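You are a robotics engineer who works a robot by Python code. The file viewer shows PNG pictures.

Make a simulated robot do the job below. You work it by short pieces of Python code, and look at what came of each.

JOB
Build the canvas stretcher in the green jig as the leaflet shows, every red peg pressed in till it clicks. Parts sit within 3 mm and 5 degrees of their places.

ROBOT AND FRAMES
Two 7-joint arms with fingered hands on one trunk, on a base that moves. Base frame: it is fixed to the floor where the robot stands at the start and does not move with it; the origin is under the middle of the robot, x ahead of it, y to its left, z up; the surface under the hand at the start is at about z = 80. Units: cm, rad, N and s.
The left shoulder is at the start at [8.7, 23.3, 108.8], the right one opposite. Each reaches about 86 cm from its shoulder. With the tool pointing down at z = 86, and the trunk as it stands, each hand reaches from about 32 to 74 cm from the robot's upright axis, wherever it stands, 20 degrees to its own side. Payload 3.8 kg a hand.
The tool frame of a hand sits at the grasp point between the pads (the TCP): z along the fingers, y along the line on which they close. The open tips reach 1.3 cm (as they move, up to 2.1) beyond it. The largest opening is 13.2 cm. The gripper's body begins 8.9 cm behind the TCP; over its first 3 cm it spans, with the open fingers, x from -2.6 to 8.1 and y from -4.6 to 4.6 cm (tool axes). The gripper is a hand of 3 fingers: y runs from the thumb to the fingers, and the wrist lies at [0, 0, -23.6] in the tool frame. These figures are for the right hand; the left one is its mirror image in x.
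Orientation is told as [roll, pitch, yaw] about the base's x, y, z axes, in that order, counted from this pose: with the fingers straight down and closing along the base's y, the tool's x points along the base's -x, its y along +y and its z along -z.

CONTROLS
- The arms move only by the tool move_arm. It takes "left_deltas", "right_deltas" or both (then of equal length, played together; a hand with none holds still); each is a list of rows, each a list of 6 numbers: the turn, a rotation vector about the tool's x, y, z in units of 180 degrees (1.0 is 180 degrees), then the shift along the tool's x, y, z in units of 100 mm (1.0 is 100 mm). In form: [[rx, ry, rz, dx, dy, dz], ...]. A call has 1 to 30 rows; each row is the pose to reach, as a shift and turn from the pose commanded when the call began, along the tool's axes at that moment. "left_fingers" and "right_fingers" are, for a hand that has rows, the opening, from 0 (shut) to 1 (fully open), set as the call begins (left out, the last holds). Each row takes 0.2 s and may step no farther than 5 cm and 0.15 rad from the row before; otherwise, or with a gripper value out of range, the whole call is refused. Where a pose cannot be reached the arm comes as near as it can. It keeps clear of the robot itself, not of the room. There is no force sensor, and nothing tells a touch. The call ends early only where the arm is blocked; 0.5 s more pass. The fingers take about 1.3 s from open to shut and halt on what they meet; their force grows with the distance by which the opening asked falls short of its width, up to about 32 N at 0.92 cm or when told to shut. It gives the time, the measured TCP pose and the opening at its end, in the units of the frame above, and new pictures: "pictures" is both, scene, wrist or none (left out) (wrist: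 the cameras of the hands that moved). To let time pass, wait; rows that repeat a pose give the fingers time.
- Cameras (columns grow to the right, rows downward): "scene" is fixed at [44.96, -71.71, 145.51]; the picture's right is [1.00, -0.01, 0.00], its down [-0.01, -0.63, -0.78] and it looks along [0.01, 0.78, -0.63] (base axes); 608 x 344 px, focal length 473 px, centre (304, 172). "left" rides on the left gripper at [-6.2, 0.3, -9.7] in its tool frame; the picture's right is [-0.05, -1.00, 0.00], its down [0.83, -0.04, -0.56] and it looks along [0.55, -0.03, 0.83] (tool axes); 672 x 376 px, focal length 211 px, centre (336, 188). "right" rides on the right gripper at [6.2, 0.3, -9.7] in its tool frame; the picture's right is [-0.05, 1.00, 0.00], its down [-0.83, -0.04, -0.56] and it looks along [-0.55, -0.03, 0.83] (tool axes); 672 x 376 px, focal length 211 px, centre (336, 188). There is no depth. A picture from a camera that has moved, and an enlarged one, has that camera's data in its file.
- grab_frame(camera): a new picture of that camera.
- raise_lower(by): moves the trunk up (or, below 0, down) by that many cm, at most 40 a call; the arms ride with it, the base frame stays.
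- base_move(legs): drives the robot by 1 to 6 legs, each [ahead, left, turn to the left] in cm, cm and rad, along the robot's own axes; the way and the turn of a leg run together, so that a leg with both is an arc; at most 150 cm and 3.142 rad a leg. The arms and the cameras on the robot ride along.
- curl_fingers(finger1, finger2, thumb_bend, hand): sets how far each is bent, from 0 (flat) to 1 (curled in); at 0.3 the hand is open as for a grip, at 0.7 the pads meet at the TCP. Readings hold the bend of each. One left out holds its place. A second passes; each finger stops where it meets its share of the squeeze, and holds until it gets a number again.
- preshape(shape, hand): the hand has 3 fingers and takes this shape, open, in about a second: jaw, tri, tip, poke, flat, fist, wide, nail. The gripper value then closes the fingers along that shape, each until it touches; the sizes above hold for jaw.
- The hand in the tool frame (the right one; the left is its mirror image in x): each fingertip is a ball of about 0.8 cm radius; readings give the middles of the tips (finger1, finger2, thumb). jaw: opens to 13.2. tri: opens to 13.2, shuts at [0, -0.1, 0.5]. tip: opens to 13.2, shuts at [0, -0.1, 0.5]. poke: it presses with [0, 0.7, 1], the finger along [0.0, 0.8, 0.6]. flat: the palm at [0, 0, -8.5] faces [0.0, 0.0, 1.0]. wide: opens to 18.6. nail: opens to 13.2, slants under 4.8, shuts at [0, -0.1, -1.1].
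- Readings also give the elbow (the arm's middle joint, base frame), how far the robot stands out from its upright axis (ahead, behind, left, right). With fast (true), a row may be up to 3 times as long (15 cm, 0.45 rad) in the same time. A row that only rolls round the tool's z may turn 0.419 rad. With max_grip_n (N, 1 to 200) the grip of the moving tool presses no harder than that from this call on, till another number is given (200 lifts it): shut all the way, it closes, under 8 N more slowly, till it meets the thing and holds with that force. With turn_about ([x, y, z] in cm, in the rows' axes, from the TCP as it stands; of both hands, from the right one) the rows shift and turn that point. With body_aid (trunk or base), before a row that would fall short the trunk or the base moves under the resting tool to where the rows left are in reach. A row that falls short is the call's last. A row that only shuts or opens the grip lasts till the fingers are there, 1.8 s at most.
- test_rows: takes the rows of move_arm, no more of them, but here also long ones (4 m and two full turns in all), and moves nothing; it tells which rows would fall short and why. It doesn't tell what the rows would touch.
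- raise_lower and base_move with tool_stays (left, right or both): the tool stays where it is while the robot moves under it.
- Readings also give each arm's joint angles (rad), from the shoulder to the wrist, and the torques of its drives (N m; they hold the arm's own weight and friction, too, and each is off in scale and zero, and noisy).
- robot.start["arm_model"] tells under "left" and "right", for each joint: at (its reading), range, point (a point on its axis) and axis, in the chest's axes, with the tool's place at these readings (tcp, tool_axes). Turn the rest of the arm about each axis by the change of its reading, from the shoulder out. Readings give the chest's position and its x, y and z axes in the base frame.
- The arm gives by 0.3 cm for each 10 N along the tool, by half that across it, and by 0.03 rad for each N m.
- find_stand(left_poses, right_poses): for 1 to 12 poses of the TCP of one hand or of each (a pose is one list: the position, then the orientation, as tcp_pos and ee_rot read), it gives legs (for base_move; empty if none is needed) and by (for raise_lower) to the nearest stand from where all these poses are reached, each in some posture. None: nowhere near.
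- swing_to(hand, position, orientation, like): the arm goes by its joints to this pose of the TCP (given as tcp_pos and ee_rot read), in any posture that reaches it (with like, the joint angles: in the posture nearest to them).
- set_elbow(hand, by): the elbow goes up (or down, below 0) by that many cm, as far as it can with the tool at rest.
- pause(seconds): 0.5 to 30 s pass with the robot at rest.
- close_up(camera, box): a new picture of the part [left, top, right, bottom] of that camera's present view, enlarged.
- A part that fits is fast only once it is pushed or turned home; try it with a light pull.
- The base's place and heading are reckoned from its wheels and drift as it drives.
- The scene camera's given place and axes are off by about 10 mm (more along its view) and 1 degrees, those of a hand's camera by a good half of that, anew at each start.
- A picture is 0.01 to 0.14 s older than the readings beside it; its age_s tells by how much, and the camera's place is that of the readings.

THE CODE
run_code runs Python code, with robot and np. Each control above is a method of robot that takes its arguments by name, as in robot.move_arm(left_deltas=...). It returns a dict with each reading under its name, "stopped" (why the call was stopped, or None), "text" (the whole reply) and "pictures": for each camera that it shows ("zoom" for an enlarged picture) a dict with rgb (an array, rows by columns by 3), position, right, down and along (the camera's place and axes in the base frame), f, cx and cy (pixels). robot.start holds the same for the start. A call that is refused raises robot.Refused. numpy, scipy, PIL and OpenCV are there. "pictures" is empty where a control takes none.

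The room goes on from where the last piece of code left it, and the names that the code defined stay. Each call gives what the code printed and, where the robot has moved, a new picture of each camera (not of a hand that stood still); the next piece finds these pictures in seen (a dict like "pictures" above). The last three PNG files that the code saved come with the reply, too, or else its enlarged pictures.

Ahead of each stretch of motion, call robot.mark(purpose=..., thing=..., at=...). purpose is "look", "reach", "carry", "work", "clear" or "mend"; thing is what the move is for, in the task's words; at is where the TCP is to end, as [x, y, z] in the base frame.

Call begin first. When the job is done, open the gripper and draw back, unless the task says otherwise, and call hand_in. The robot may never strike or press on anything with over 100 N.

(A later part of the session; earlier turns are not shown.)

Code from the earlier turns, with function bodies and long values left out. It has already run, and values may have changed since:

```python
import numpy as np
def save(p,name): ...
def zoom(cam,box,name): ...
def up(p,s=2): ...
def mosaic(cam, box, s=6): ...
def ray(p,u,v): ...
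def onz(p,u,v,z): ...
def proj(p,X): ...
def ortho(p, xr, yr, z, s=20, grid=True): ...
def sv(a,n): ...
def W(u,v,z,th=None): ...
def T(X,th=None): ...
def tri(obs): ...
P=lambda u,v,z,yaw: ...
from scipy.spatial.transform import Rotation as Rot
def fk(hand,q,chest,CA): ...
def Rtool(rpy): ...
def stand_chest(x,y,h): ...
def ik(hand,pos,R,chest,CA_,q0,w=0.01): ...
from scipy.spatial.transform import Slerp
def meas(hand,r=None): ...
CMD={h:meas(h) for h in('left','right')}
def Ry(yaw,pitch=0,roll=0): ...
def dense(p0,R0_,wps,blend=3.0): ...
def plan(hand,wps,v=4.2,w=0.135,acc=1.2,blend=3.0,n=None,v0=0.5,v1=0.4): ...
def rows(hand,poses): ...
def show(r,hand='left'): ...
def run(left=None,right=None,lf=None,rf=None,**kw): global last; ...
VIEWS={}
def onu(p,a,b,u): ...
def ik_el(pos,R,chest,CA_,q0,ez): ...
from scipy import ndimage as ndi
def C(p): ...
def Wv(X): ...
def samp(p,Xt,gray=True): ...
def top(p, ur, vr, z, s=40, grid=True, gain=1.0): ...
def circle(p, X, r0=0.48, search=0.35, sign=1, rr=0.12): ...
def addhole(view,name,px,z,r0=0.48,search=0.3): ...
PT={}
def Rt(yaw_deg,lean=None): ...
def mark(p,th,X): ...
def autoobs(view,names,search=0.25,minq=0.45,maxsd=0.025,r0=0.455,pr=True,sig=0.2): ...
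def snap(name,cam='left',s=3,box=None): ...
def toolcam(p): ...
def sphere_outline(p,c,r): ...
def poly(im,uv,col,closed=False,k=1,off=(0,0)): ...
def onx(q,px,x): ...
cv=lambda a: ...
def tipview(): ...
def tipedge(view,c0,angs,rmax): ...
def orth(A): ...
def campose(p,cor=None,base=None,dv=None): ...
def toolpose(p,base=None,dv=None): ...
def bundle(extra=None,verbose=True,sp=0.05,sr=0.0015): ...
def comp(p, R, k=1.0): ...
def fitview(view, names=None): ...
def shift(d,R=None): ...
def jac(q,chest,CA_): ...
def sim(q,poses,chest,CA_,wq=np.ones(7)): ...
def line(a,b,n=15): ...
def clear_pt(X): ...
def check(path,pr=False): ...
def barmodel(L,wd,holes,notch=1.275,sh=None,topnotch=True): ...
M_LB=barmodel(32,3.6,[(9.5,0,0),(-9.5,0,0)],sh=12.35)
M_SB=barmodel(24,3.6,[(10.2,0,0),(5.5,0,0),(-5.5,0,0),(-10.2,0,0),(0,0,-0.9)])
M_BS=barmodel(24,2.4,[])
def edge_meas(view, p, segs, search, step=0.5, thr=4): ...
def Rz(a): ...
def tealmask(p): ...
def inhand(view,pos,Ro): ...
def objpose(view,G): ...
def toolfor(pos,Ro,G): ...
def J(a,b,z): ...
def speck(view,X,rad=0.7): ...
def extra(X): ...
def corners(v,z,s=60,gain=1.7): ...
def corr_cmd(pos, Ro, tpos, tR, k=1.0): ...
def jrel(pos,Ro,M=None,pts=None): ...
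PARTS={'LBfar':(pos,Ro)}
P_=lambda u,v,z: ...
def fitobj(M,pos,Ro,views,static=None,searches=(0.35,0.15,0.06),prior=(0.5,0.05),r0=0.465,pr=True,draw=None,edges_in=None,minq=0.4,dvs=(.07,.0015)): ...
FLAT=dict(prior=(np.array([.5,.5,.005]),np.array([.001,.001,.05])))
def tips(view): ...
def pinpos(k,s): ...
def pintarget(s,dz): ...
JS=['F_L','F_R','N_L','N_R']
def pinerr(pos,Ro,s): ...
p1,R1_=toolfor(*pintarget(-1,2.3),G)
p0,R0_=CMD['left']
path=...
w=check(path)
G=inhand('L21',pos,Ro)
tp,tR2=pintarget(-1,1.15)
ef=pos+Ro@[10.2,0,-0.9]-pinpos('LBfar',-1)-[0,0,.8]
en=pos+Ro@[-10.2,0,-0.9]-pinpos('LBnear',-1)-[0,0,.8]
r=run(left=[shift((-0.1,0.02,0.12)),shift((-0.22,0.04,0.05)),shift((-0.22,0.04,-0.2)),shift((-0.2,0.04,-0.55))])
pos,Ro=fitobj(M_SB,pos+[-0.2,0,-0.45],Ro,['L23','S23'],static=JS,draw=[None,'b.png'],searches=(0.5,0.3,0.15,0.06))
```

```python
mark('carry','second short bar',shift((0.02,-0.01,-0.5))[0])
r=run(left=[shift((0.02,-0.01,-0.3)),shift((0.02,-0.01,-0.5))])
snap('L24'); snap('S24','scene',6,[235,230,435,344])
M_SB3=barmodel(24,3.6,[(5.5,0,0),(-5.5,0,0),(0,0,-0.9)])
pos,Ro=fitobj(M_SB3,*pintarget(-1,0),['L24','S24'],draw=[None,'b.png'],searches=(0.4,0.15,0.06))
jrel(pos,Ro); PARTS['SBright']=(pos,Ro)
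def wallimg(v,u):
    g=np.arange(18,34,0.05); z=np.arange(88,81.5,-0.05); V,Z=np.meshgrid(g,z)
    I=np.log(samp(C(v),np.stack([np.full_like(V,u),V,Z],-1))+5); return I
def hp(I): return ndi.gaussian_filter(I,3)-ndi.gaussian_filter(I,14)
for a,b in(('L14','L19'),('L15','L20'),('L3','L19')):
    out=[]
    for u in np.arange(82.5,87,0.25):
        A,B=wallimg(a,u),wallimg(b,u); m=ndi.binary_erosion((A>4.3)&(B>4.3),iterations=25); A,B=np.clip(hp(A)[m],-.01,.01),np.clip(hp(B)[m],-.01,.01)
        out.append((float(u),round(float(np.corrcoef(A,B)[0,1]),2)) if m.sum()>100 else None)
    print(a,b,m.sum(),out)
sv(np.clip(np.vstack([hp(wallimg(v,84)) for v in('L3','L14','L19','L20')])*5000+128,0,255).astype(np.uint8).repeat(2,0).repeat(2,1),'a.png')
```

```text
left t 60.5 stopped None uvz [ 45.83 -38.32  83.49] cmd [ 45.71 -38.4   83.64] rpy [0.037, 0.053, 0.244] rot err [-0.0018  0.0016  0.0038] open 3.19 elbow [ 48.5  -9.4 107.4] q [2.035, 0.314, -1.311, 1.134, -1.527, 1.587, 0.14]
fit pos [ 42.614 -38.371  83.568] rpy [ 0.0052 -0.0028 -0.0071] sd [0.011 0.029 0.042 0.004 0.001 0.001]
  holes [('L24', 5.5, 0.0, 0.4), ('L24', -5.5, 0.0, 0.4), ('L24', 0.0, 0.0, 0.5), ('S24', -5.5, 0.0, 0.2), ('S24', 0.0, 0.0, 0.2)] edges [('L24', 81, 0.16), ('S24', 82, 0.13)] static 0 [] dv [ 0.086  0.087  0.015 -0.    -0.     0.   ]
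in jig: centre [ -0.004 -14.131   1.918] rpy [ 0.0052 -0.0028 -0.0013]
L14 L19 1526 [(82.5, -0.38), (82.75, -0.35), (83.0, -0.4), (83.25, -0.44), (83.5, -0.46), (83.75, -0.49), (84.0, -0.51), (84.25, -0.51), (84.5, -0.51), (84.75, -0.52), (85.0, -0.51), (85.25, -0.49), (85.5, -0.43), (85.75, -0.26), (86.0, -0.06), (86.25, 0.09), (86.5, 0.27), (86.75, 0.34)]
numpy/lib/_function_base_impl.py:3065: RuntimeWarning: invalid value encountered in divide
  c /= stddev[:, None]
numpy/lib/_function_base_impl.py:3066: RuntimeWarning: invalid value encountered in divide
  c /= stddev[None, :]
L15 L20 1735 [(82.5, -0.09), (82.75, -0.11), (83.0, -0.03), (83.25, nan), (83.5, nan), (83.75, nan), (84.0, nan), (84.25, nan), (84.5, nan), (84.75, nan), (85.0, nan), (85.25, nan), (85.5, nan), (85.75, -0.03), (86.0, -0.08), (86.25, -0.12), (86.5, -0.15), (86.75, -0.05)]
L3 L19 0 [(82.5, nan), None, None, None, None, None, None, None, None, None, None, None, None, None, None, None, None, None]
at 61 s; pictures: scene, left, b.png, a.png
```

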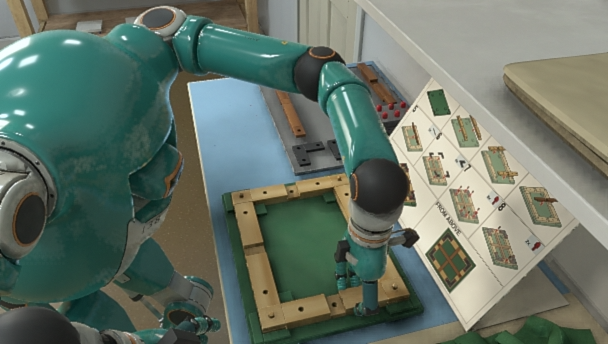

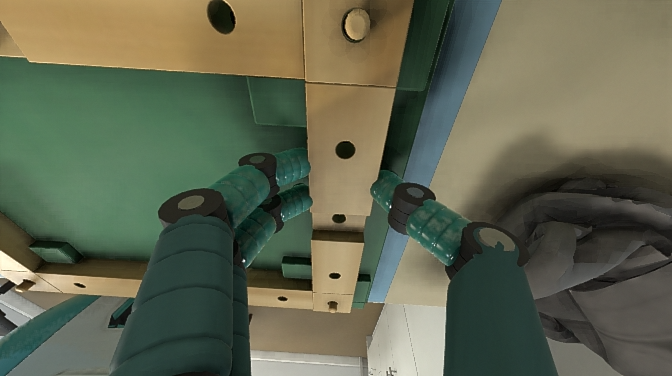

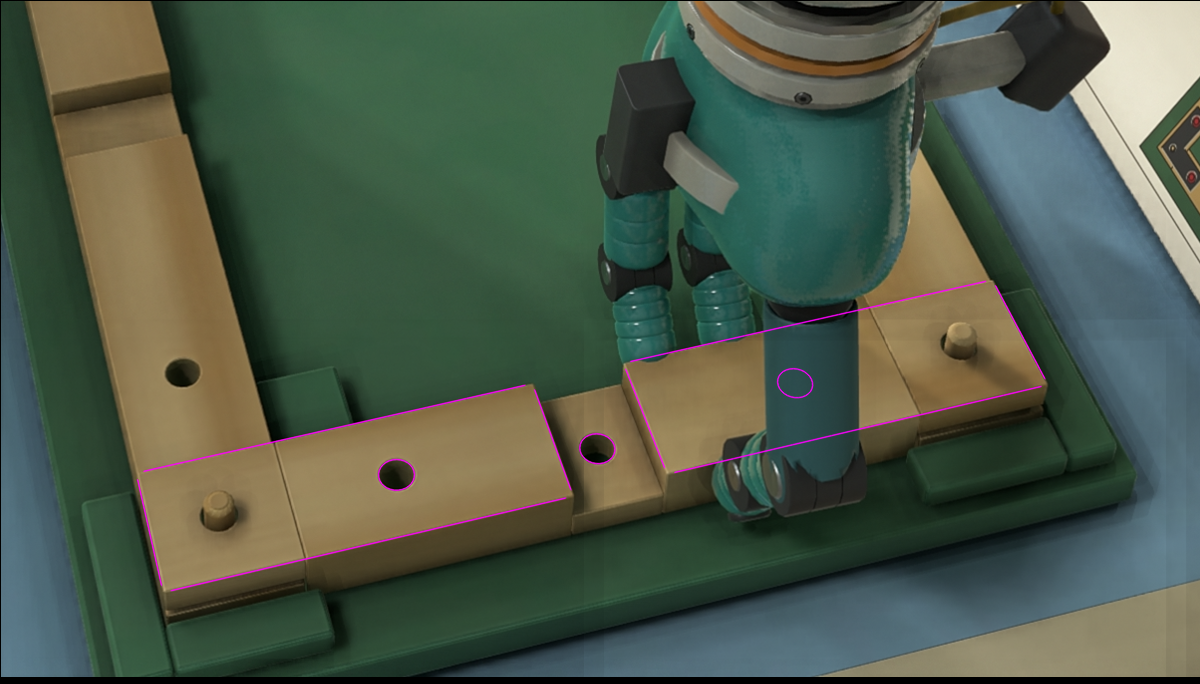

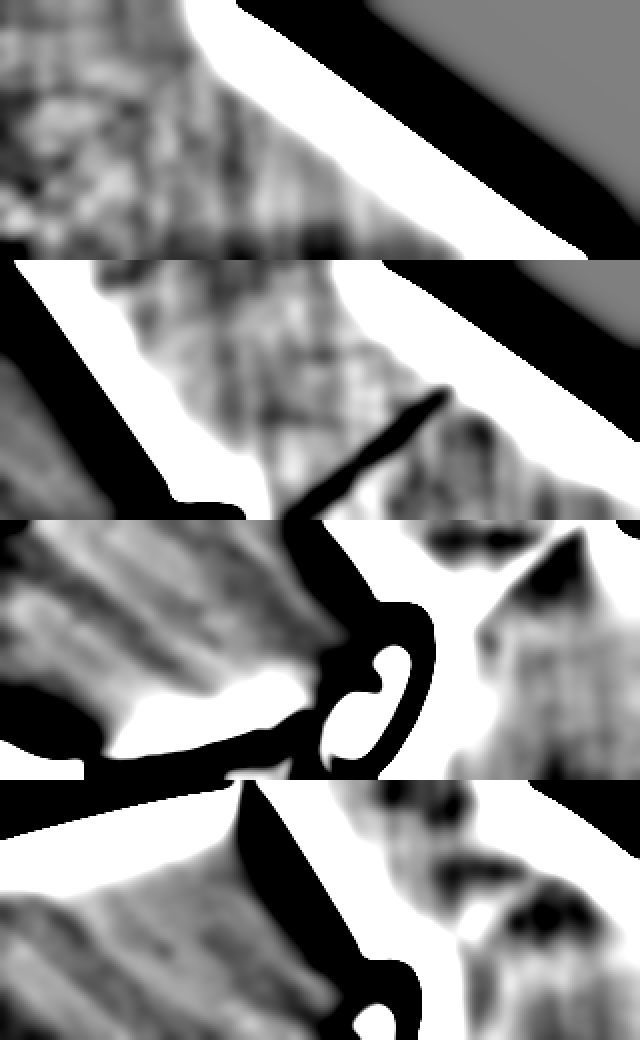

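```python
pbs,Rbs=fitobj(M_BS,[77.25,29.15,82.535],Rz(np.pi/2),['L19','S19'],static=['p4a','p3a','p2a','p2b','p2c','p3b','p1b'],searches=(0.3,0.15,0.06),prior=(np.array([.3,.3,.01]),np.array([.005,.002,.05])))
yw=np.degrees(np.arctan2(Rbs[1,0],Rbs[0,0]))
def Rl(yaw_deg,lean_u=0,lean_v=0):
    # lean_u>0: wrist towards -u ; lean_v>0: wrist towards -v
    return Rot.from_rotvec(W(np.radians(lean_v),-np.radians(lean_u),0)).as_matrix()@Rt(yaw_deg)
Rg=Rl(yw,4); print(T(-23.6*Rg[:,2]))
hov=W(pbs[0]-0.15,pbs[1]+2.8,84.2)
p0,R0_=CMD['left']
path=[shift((0,0,-0.12))]+plan('left',[(p0+[0,0,4.2],R0_),(W(48,-10,87.8),Rt(25)),(W(62,22,87.3),Rt(75)),(hov+W(-0.5,0,2.3),Rg),(hov,Rg)],blend=[2.5,8,6,2.3])
w=check(path); assert min(w['shelf'],w['bracket'])>1
mark('reach','short brace',hov+[0,0,-1.85])
r=run(left=[path[0]],lf=4.4/13.2)
r=run(left=path[1:7])
r=run(left=path[7:],lf=3.5/13.2)
snap('L25'); snap('S25','scene',6,[320,45,420,130]); snap('SJ25','scene',6,[210,160,440,344])
def refit(view,keys):
    for k in keys:
        M=M_LB if k[0]=='L' else M_SB3
        p_,R_=PARTS[k]; p_=np.r_[p_[:2],83.44]; R_=Rz(np.arctan2(R_[1,0],R_[0,0]))
        if k[0]=='L': M=dict(holes=M['holes'],edges=M['edges'][[0,1,2,4,5,6]])
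        PARTS[k]=fitobj(M,p_,R_,[view],searches=(0.15,0.06),pr=False,**FLAT); print(k,end=' '); jrel(*PARTS[k],pts=[(14.2,0,0),(-14.2,0,0)] if k[0]=='L' else [(10.2,0,0),(-10.2,0,0)])
refit('SJ25',['LBfar','LBnear','SBleft','SBright'])
pos,Ro=fitobj(M_BS,pbs,Rbs,['L25','S25'],searches=(0.3,0.15,0.06),draw=[None,'b.png'],prior=(0.01,0.001))
tips('L25'); save(VIEWS['SJ25'],'a.png')
```

```text
fit pos [77.232 29.122 82.534] rpy [0.0001 0.0014 1.569 ] sd [0.013 0.034 0.009 0.002 0.002 0.001]
  holes [] edges [('L19', 76, 0.1), ('S19', 79, 0.08)] static 3 [0.1 0.2 0.4] dv [-0.062  0.017 -0.064  0.001 -0.     0.001]
[-1.64625278 -0.         23.54251159]
check 25 {'shelf': 3.0, 'bracket': 6.6, 'leaflet': 10.2, 'wall': 3.0, 'joint': 0.23, 'err': 0} end elbow [ 46.   33.5 112.7] [ 1.53  1.76 -1.37  1.09 -1.23  1.3   0.15]
left t 61.2 stopped None uvz [ 45.87 -38.42  83.38] cmd [ 45.71 -38.4   83.52] rpy [0.037, 0.053, 0.244] rot err [-0.0018  0.0016  0.0038] open 3.62 elbow [ 48.6  -9.4 107.4] q [2.033, 0.314, -1.311, 1.133, -1.527, 1.585, 0.14]
left t 63.3 stopped None uvz [ 46.89 -23.18  87.6 ] cmd [ 46.94 -23.12  87.82] rpy [0.022, 0.021, 0.479] rot err [ 0.0015  0.0003 -0.0011] open 4.21 elbow [ 55.2   5.3 109.8] q [1.965, 0.817, -1.236, 1.845, -1.477, 1.618, 0.586]
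left t 67.2 stopped None uvz [77.09 31.95 84.08] cmd [77.08 31.92 84.2 ] rpy [-0.07, -0.001, 1.818] rot err [ 0.0009  0.     -0.001 ] open 3.47 elbow [ 46.1  33.3 112.7] q [1.55, 1.754, -1.389, 1.084, -1.227, 1.295, 0.148]
LBfar in jig: centre [10.219  0.022  1.79 ] rpy [-0.0001  0.      1.5701] [10.23 14.22  1.79] [ 10.21 -14.18   1.79]
LBnear in jig: centre [-10.189   0.031   1.79 ] rpy [-0.     -0.0001  1.5704] [-10.18  14.23   1.79] [-10.2  -14.17   1.79]
SBleft in jig: centre [ 0.055 14.202  1.79 ] rpy [-0.0002  0.0001 -0.0034] [10.26 14.17  1.79] [-10.14  14.24   1.79]
SBright in jig: centre [ -0.004 -14.152   1.789] rpy [-0.0004  0.0002 -0.0025] [ 10.2  -14.18   1.79] [-10.2  -14.13   1.79]
fit pos [77.234 29.122 82.537] rpy [0.0001 0.001  1.5688] sd [0.008 0.01  0.008 0.001 0.001 0.001]
  holes [] edges [('L25', 87, 0.13), ('S25', 77, 0.09)] static 0 [] dv [ 0.017  0.036  0.037 -0.001 -0.     0.001]
tool [77.12 31.98 84.12] tips [[74.55, 33.13, 83.33], [74.76, 30.78, 83.46], [79.8, 31.98, 83.85]]
at 67 s; pictures: scene, left, b.png, a.png
```

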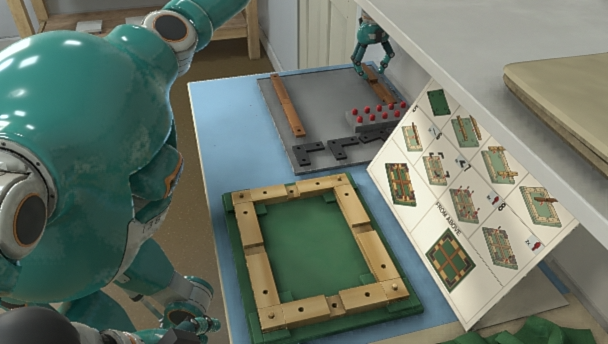

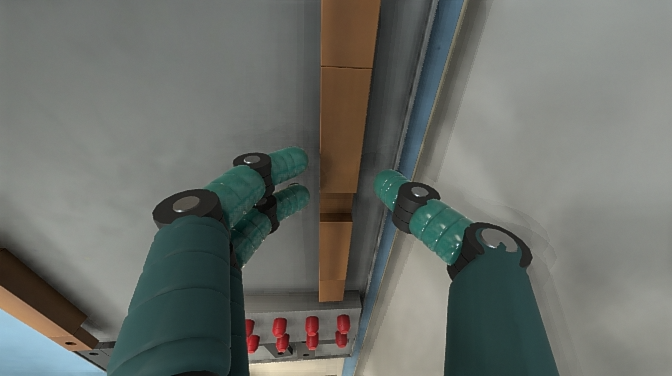

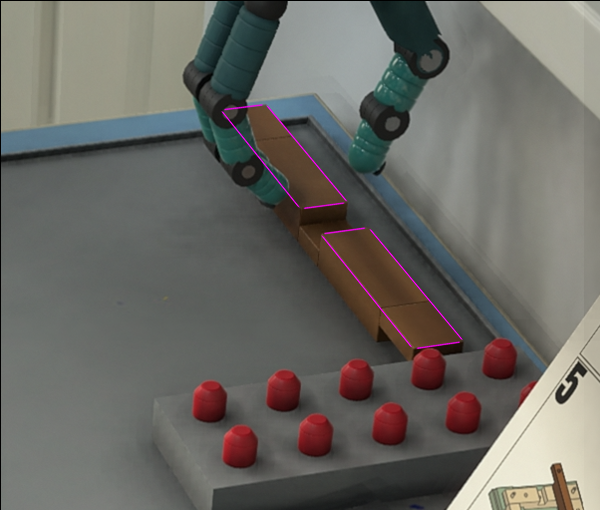

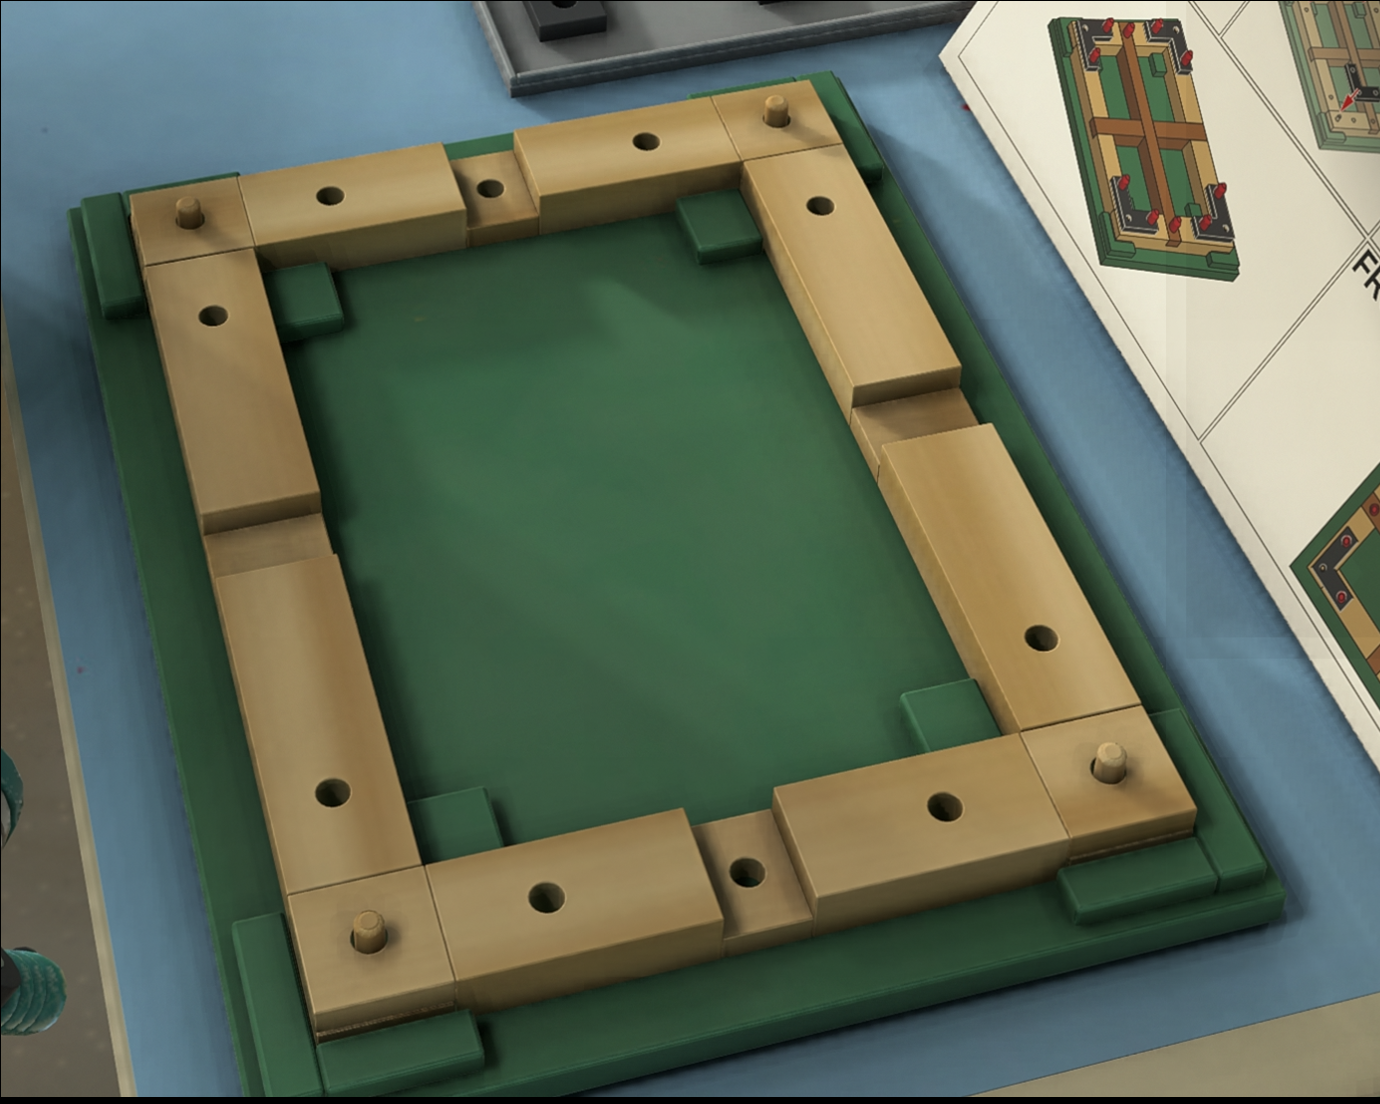

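```python
r=run(left=plan('left',[shift((-0.1,0.0,-1.72))],acc=0.4,v=0.8))
r=run(left=[CMD['left']],lf=0); print(r['left_fingertips'])
snap('L26'); snap('S26','scene',6,[320,45,420,130])
pos,Ro=fitobj(M_BS,pbs,Rbs,['L26','S26'],searches=(0.4,0.15,0.06),draw=['a.png','b.png'],prior=(0.5,0.1))
G=inhand('L26',pos,Ro); print(G[0].round(3),Rot.from_matrix(G[1]).as_euler('xyz').round(4))
```

```text
left t 68.2 stopped None uvz [77.12 31.97 82.47] cmd [76.98 31.92 82.48] rpy [-0.073, -0.003, 1.819] rot err [ 0.0036 -0.0024  0.    ] open 3.47 elbow [ 46.   33.5 112. ] q [1.517, 1.742, -1.398, 1.089, -1.213, 1.251, 0.15]
left t 69.7 stopped None uvz [77.12 31.97 82.44] cmd [76.98 31.92 82.48] rpy [-0.073, -0.003, 1.821] rot err [ 0.0036 -0.0024  0.002 ] open 1.97 elbow [ 46.1  33.5 112.3] q [1.515, 1.742, -1.398, 1.089, -1.213, 1.25, 0.15]
[[-1.19, 1.68, 0.56], [1.25, 1.66, 0.54], [0.02, -1.66, 0.22]]
fit pos [77.102 29.159 82.6  ] rpy [-0.0693 -0.0013  1.5668] sd [0.032 0.059 0.038 0.002 0.013 0.001]
  holes [] edges [('L26', 74, 0.11), ('S26', 66, 0.06)] static 0 [] dv [-0.06   0.004 -0.02   0.    -0.    -0.   ]
[ 2.824 -0.058 -0.185] [-3.1379 -0.002  -3.1378]
at 70 s; pictures: scene, left, a.png, b.png
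```

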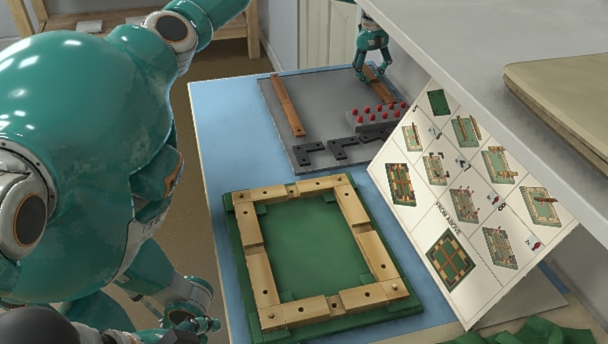

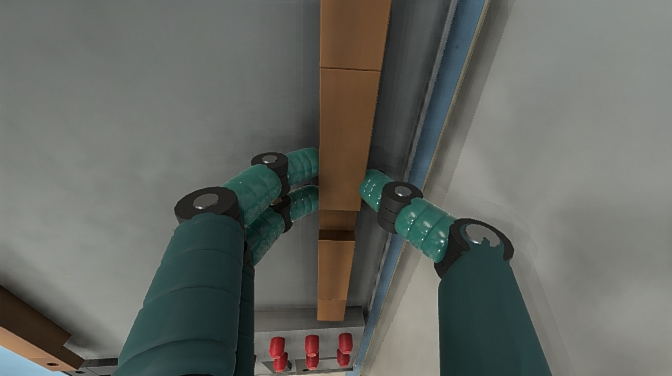

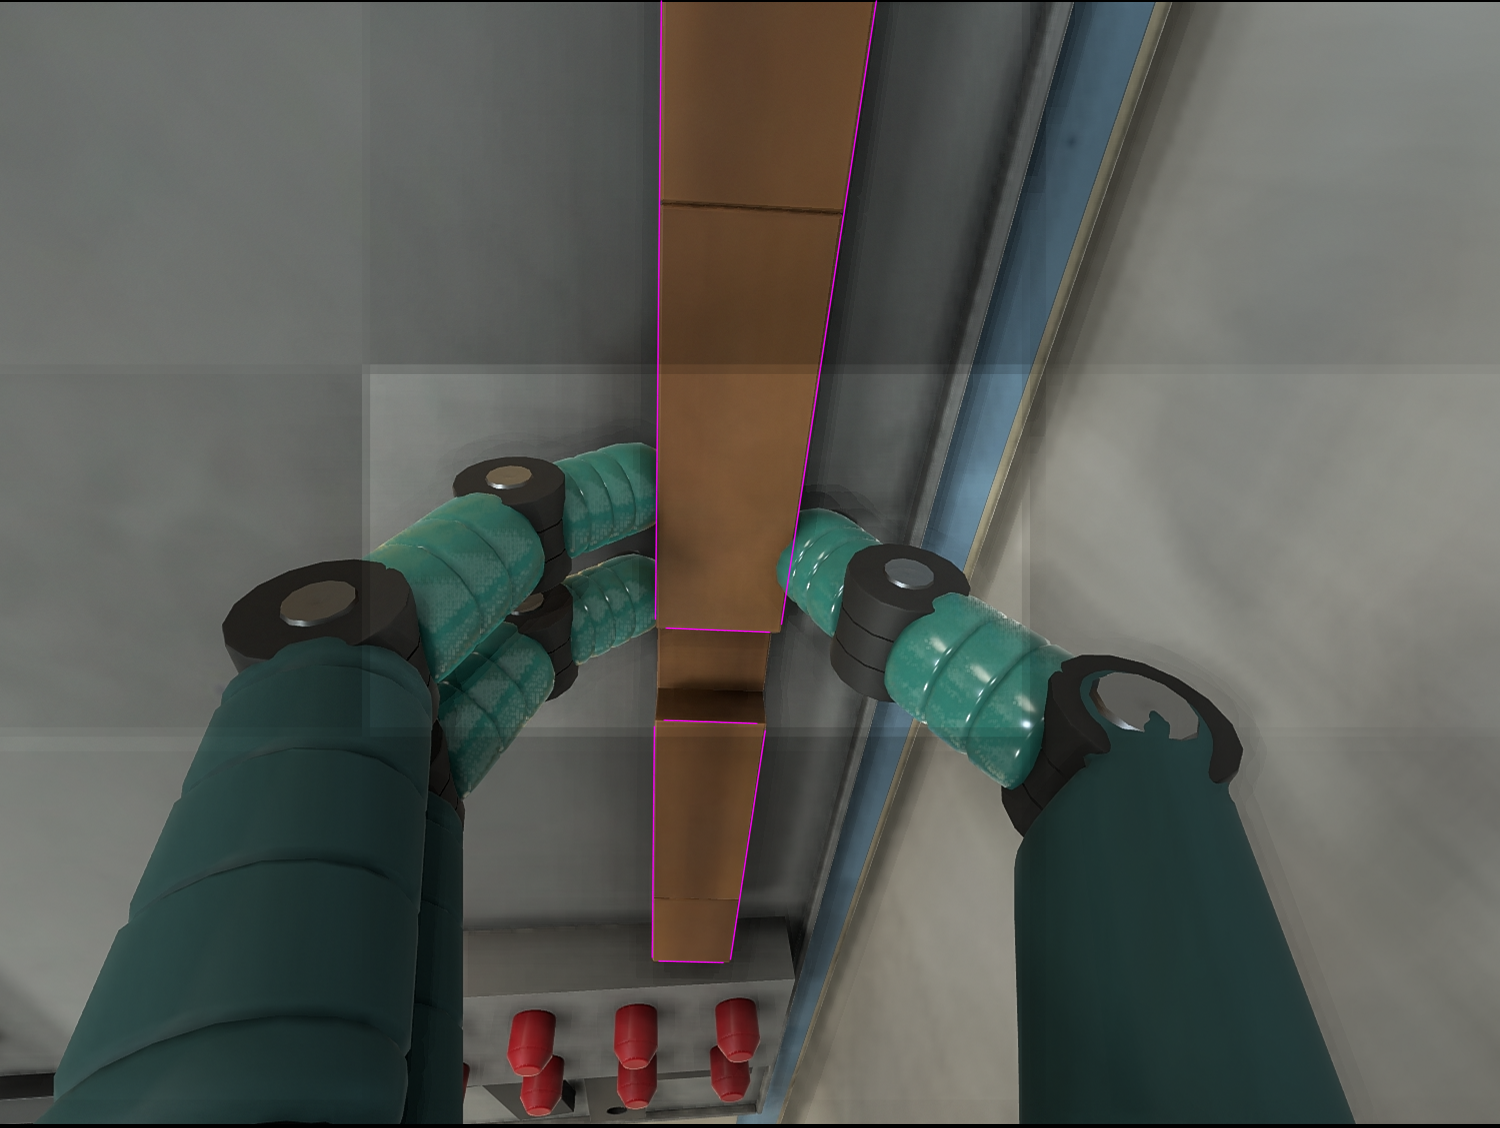

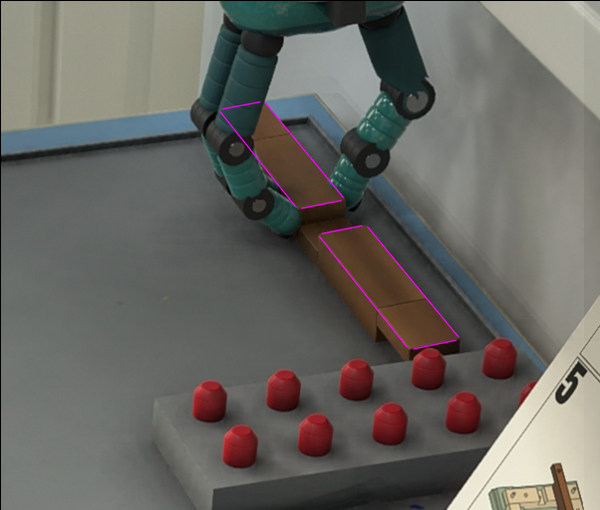

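```python
p=C('L26')
def onobj(p,px,pos,Ro,z=0):
    o,d=ray(p,*px); o=Ro.T@(T(o)-pos); d=Ro.T@T(d); return o+d*(z-o[2])/d[2]
print('seams',onobj(p,(300+750,208),pos,Ro).round(2),onobj(p,(300+695,899),pos,Ro).round(2))
def setstat():
    global JS
    JS=[]
    for k,n,x in(('LBfar','F',9.5),('LBnear','N',9.5),('SBleft','SL',5.5),('SBright','SR',5.5)):
        p_,R_=PARTS[k]
        for s,t in((1,'_L' if x>9 else '_F'),(-1,'_R' if x>9 else '_N')): PT[n+t]=p_+R_@[s*x,0,0]; JS.append(n+t)
setstat()
def midtarget(a,b,dz):
    a,b=PARTS[a][0],PARTS[b][0]; d=a-b; return (a+b)/2+[0,0,dz],Rz(np.arctan2(d[1],d[0]))
p1,R1_=toolfor(*midtarget('LBfar','LBnear',1.75),G)
p0,R0_=CMD['left']
path=plan('left',[(p0+W(-0.8,0,5.0),R0_),(W(57,20,88),Rt(70)),(W(47,-8,88),Rt(15)),(p1+[0,0,2.5],R1_),(p1,R1_)],blend=[2.5,8,8,2.5])
w=check(path); assert min(w['shelf'],w['bracket'])>1
mark('carry','short brace',p1)
r=run(left=path)
snap('L27'); snap('S27','scene',6,[225,200,400,290])
pos,Ro=fitobj(M_BS,*objpose('L27',G),['L27','S27'],static=JS,draw=['a.png','b.png'],searches=(0.5,0.3,0.15,0.06))
G=inhand('L27',pos,Ro); print(G[0].round(3),Rot.from_matrix(G[1]).as_euler('xyz').round(4))
def bserr(pos,Ro):
    print('lap underside - bar top centre: far',(pos+Ro@[10.2,0,-0.9]-PARTS['LBfar'][0]).round(3),'near',(pos+Ro@[-10.2,0,-0.9]-PARTS['LBnear'][0]).round(3))
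bserr(pos,Ro)
```

```text
seams [8.37 0.03 0.  ] [-8.38  0.03  0.  ]
check 21 {'shelf': 2.5, 'bracket': 6.7, 'leaflet': 11.3, 'wall': 3.2, 'joint': 0.15, 'err': 0} end elbow [ 55.1   4.3 108.2] [ 1.93  0.78 -1.26  1.88 -1.56  1.58  0.42]
left t 74.4 stopped None uvz [ 45.42 -24.22  84.96] cmd [ 45.54 -24.16  85.01] rpy [-0.001, 0.001, 0.245] rot err [ 0.0018  0.0036 -0.0025] open 1.96 elbow [ 55.2   4.1 108. ] q [1.925, 0.768, -1.257, 1.871, -1.56, 1.585, 0.414]
fit pos [ 42.789 -24.187  85.088] rpy [-0.0151 -0.0038 -0.0102] sd [0.015 0.01  0.012 0.008 0.001 0.001]
  holes [] edges [('L27', 71, 0.18), ('S27', 78, 0.33)] static 5 [0.7 0.2 0.6 0.2 0.6] dv [ 0.163  0.135 -0.049  0.     0.001 -0.001]
[ 2.822 -0.075 -0.173] [ 3.1272  0.0054 -3.1374]
lap underside - bar top centre: far [ 0.074 -0.028  0.787] near [0.082 0.053 0.71 ]
at 74 s; pictures: scene, left, a.png, b.png
```

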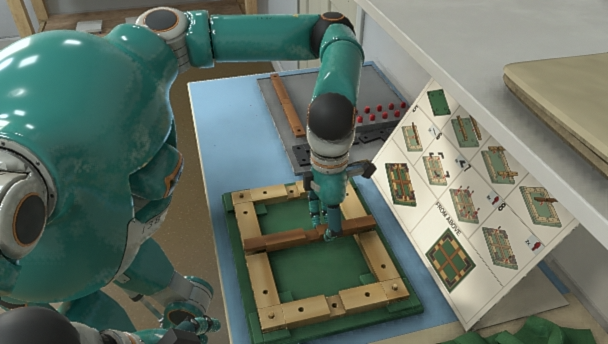

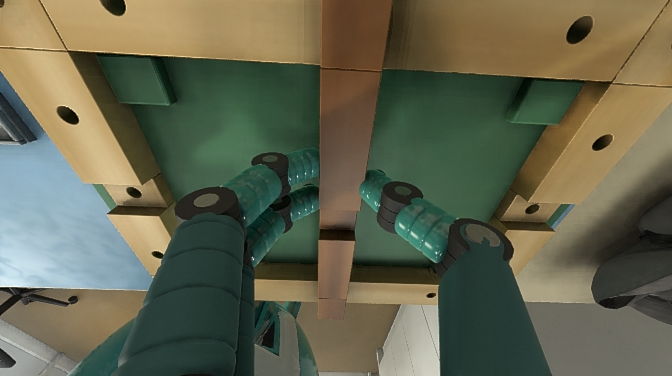

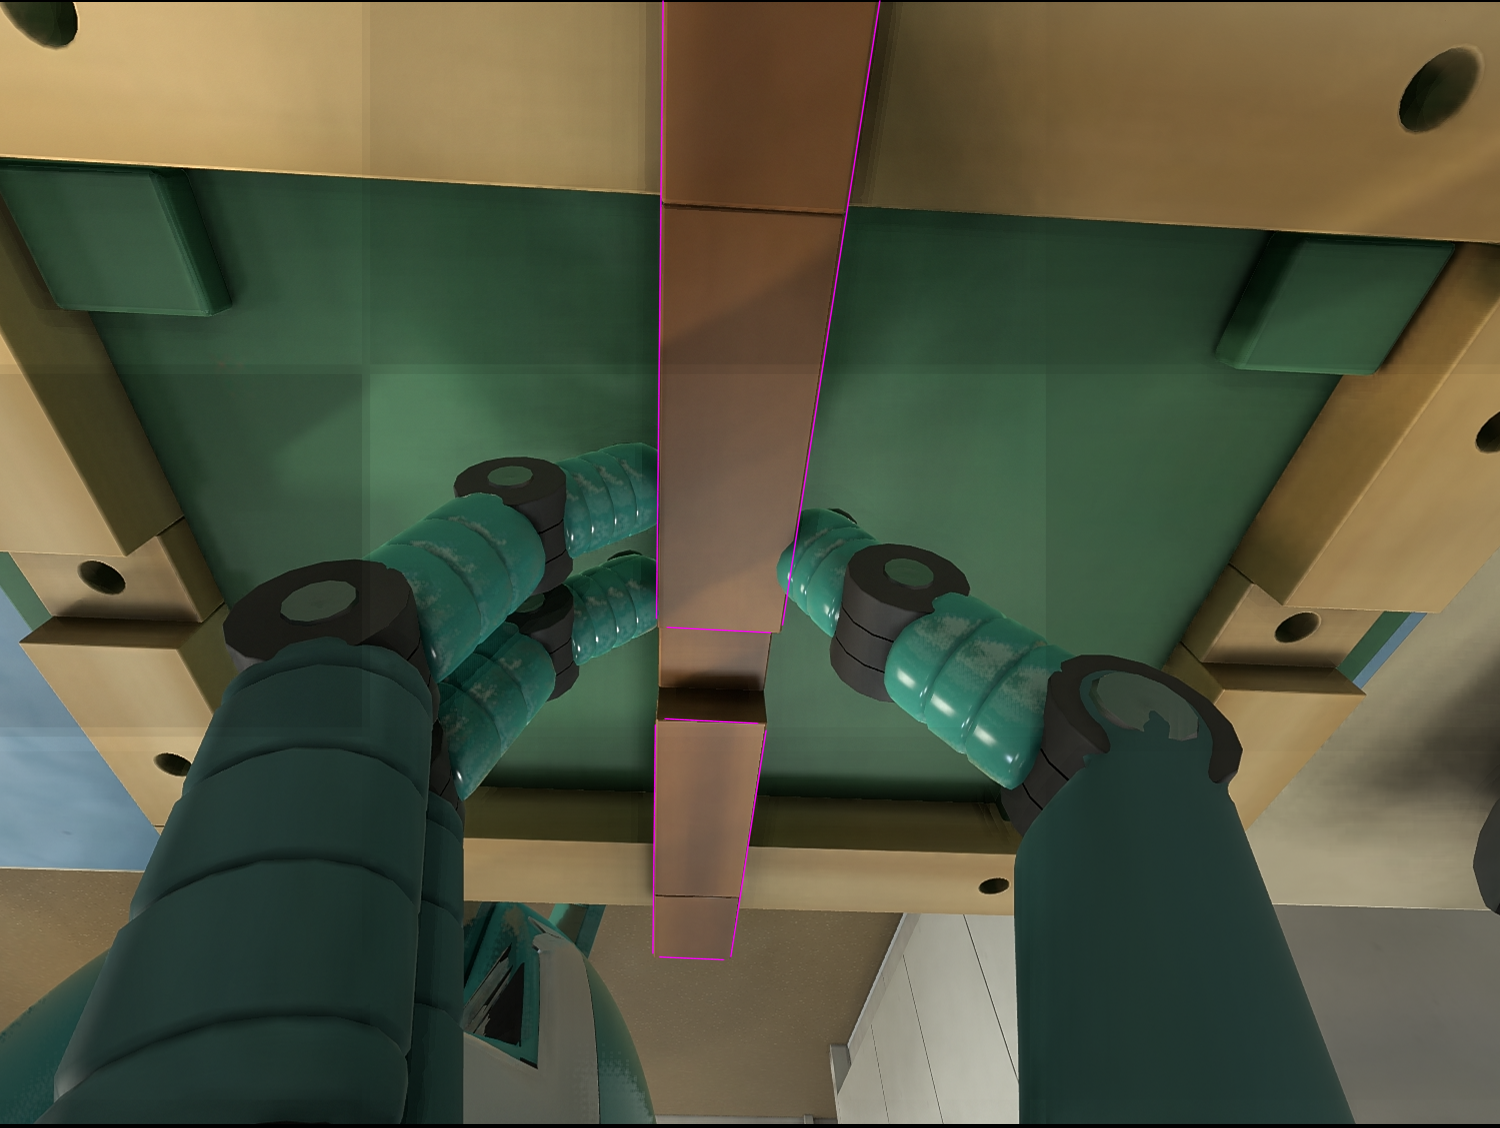

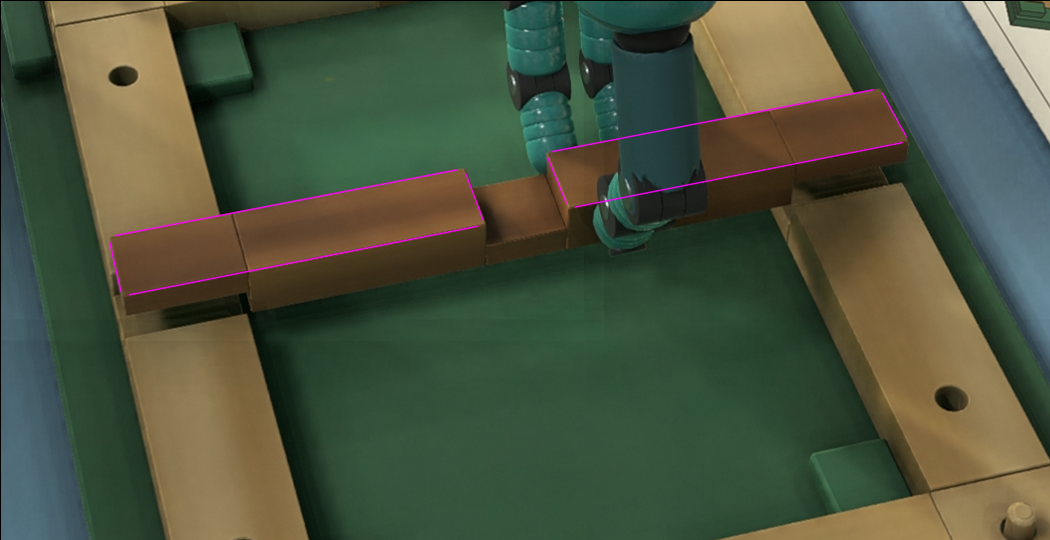

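```python
tp,tR2=midtarget('LBfar','LBnear',0.9-0.05)
tilt=Rot.from_rotvec([0,-0.025,0]).as_matrix()
tgt=corr_cmd(pos,Ro,tp+[0.07,0,0],tilt@Rz(0.001)@tR2)
mid=(tgt[0]+[0,0,0.6],tgt[1])
r=run(left=[mid,(tgt[0]+[0,0,0.25],tgt[1]),tgt])
snap('L28'); snap('S28','scene',6,[225,200,400,290])
pos,Ro=fitobj(M_BS,*objpose('L28',G),['L28','S28'],static=JS,draw=[None,'b.png'],searches=(0.4,0.15,0.06))
bserr(pos,Ro)
```

```text
left t 75.5 stopped None uvz [ 45.65 -24.29  84.16] cmd [ 45.54 -24.17  84.27] rpy [0.011, -0.022, 0.252] rot err [-0.0007  0.0012 -0.0006] open 1.92 elbow [ 54.9   3.9 107.8] q [1.925, 0.756, -1.276, 1.869, -1.585, 1.588, 0.431]
fit pos [ 42.952 -24.23   84.324] rpy [ 0.0029 -0.0246 -0.0026] sd [0.015 0.01  0.012 0.008 0.001 0.001]
  holes [] edges [('L28', 63, 0.18), ('S28', 76, 0.31)] static 5 [0.2 0.4 0.4 0.6 0.3] dv [0.084 0.18  0.039 0.    0.002 0.   ]
lap underside - bar top centre: far [0.253 0.022 0.235] near [ 0.266 -0.052 -0.267]
at 75 s; pictures: scene, left, b.png
```

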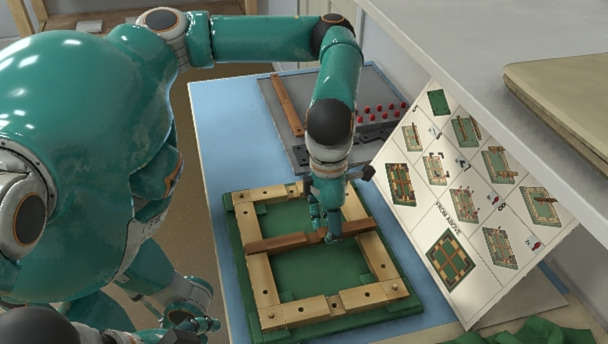

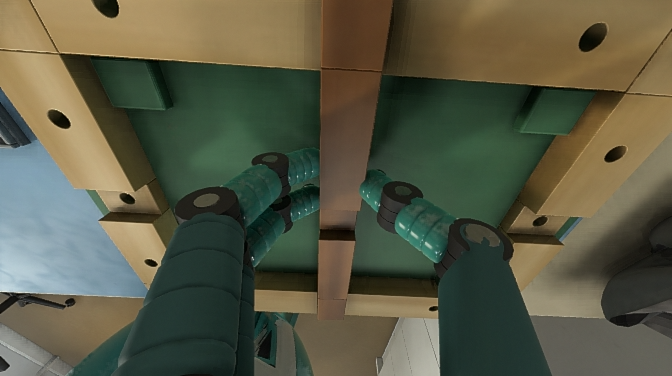

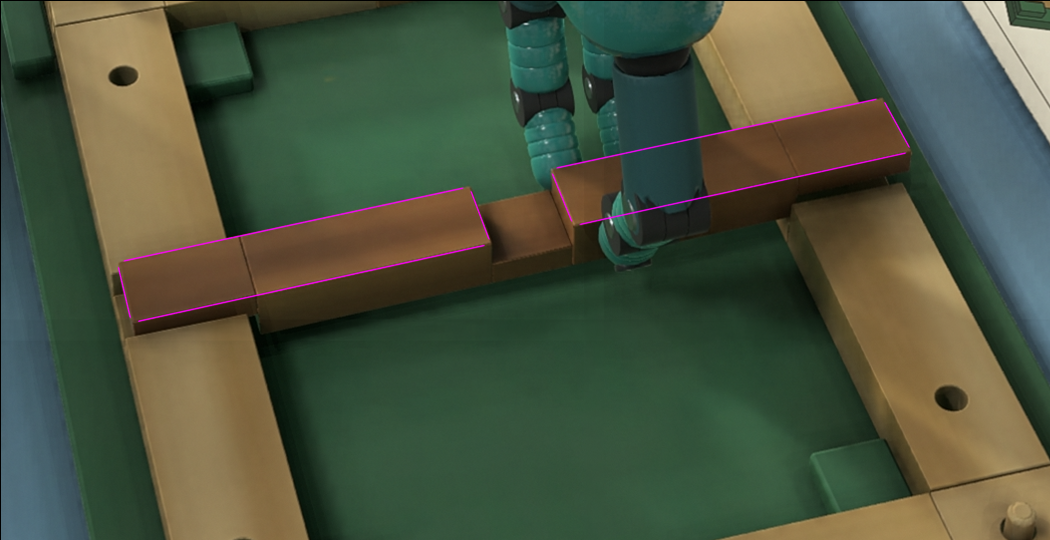

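```python
tp,tR2=midtarget('LBfar','LBnear',0.9-0.45)
a=shift((-0.33,0.01,0))
tgt=corr_cmd(pos,Ro,tp+[-0.04,0,0],tR2)
path=[shift((-0.2,0.01,0)),a,((a[0]+tgt[0])/2,Slerp([0,1],Rot.from_matrix([a[1],tgt[1]]))(0.5).as_matrix()),tgt]
r=run(left=path)
snap('L29'); snap('S29','scene',6,[225,200,400,290])
pos,Ro=fitobj(M_BS,*objpose('L29',G),['L29','S29'],static=JS,draw=[None,'b.png'],searches=(0.4,0.15,0.06))
bserr(pos,Ro)
```

```text
left t 76.5 stopped None uvz [ 45.38 -24.32  83.51] cmd [ 45.25 -24.17  83.77] rpy [0.009, 0.004, 0.251] rot err [-0.0003  0.0027  0.0021] open 1.91 elbow [ 54.7   4.1 107.5] q [1.909, 0.754, -1.272, 1.866, -1.578, 1.576, 0.424]
fit pos [ 42.596 -24.245  83.849] rpy [ 0.0068  0.0029 -0.0042] sd [0.016 0.01  0.012 0.008 0.001 0.001]
  holes [] edges [('L29', 68, 0.23), ('S29', 75, 0.29)] static 5 [2.4 2.3 1.4 0.3 2.4] dv [ 0.012  0.18   0.136  0.001  0.001 -0.001]
lap underside - bar top centre: far [-0.125 -0.006 -0.521] near [-0.117 -0.046 -0.461]
at 77 s; pictures: scene, left, b.png
```

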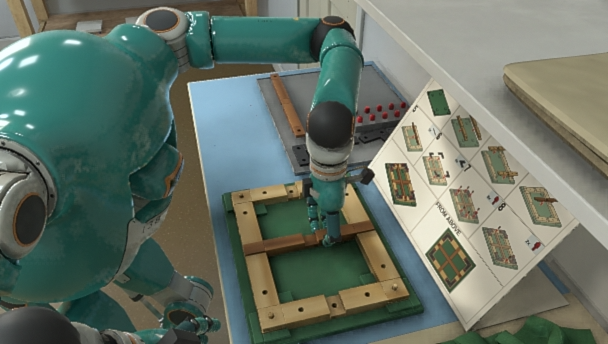

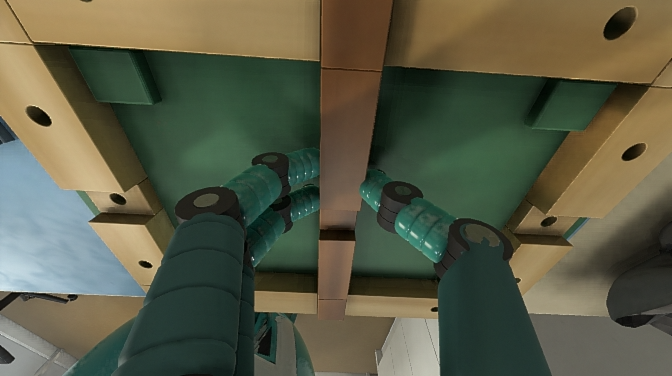

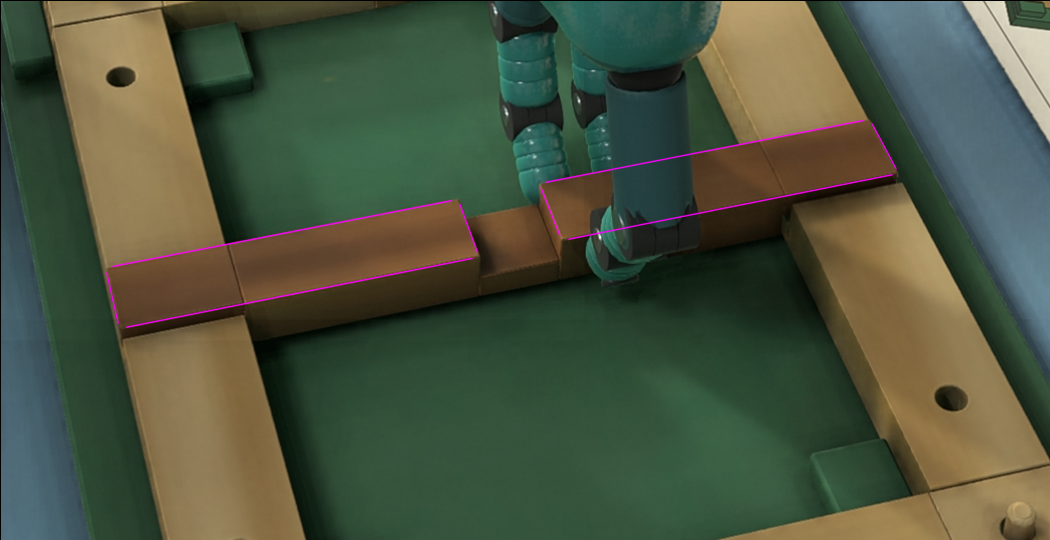

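```python
r=run(left=[shift((0.07,0.01,-0.25)),shift((0.09,0.01,-0.45))])
snap('L30'); snap('S30','scene',6,[225,200,400,290])
pos,Ro=fitobj(M_BS,*midtarget('LBfar','LBnear',0),['L30','S30'],static=['F_L','F_R','SR_F','SL_F'],draw=[None,'b.png'],searches=(0.3,0.15,0.06))
bserr(pos,Ro); jrel(pos,Ro); PARTS['BS']=(pos,Ro)
```

```text
left t 77.3 stopped None uvz [ 45.42 -24.27  83.14] cmd [ 45.34 -24.16  83.32] rpy [0.009, 0.002, 0.251] rot err [0.0002 0.0008 0.0021] open 1.91 elbow [ 54.8   4.  107. ] q [1.902, 0.754, -1.278, 1.864, -1.588, 1.569, 0.421]
fit pos [ 42.684 -24.236  83.444] rpy [ 0.0222 -0.0025 -0.0049] sd [0.015 0.013 0.015 0.009 0.002 0.001]
  holes [] edges [('L30', 69, 0.2), ('S30', 75, 0.47)] static 3 [2.  2.5 1. ] dv [ 0.076  0.157  0.114 -0.     0.001 -0.002]
lap underside - bar top centre: far [-0.032  0.011 -0.87 ] near [-0.024 -0.016 -0.922]
in jig: centre [-0.016  0.004  1.794] rpy [ 0.0222 -0.0025  0.0009]
at 77 s; pictures: scene, left, b.png
```

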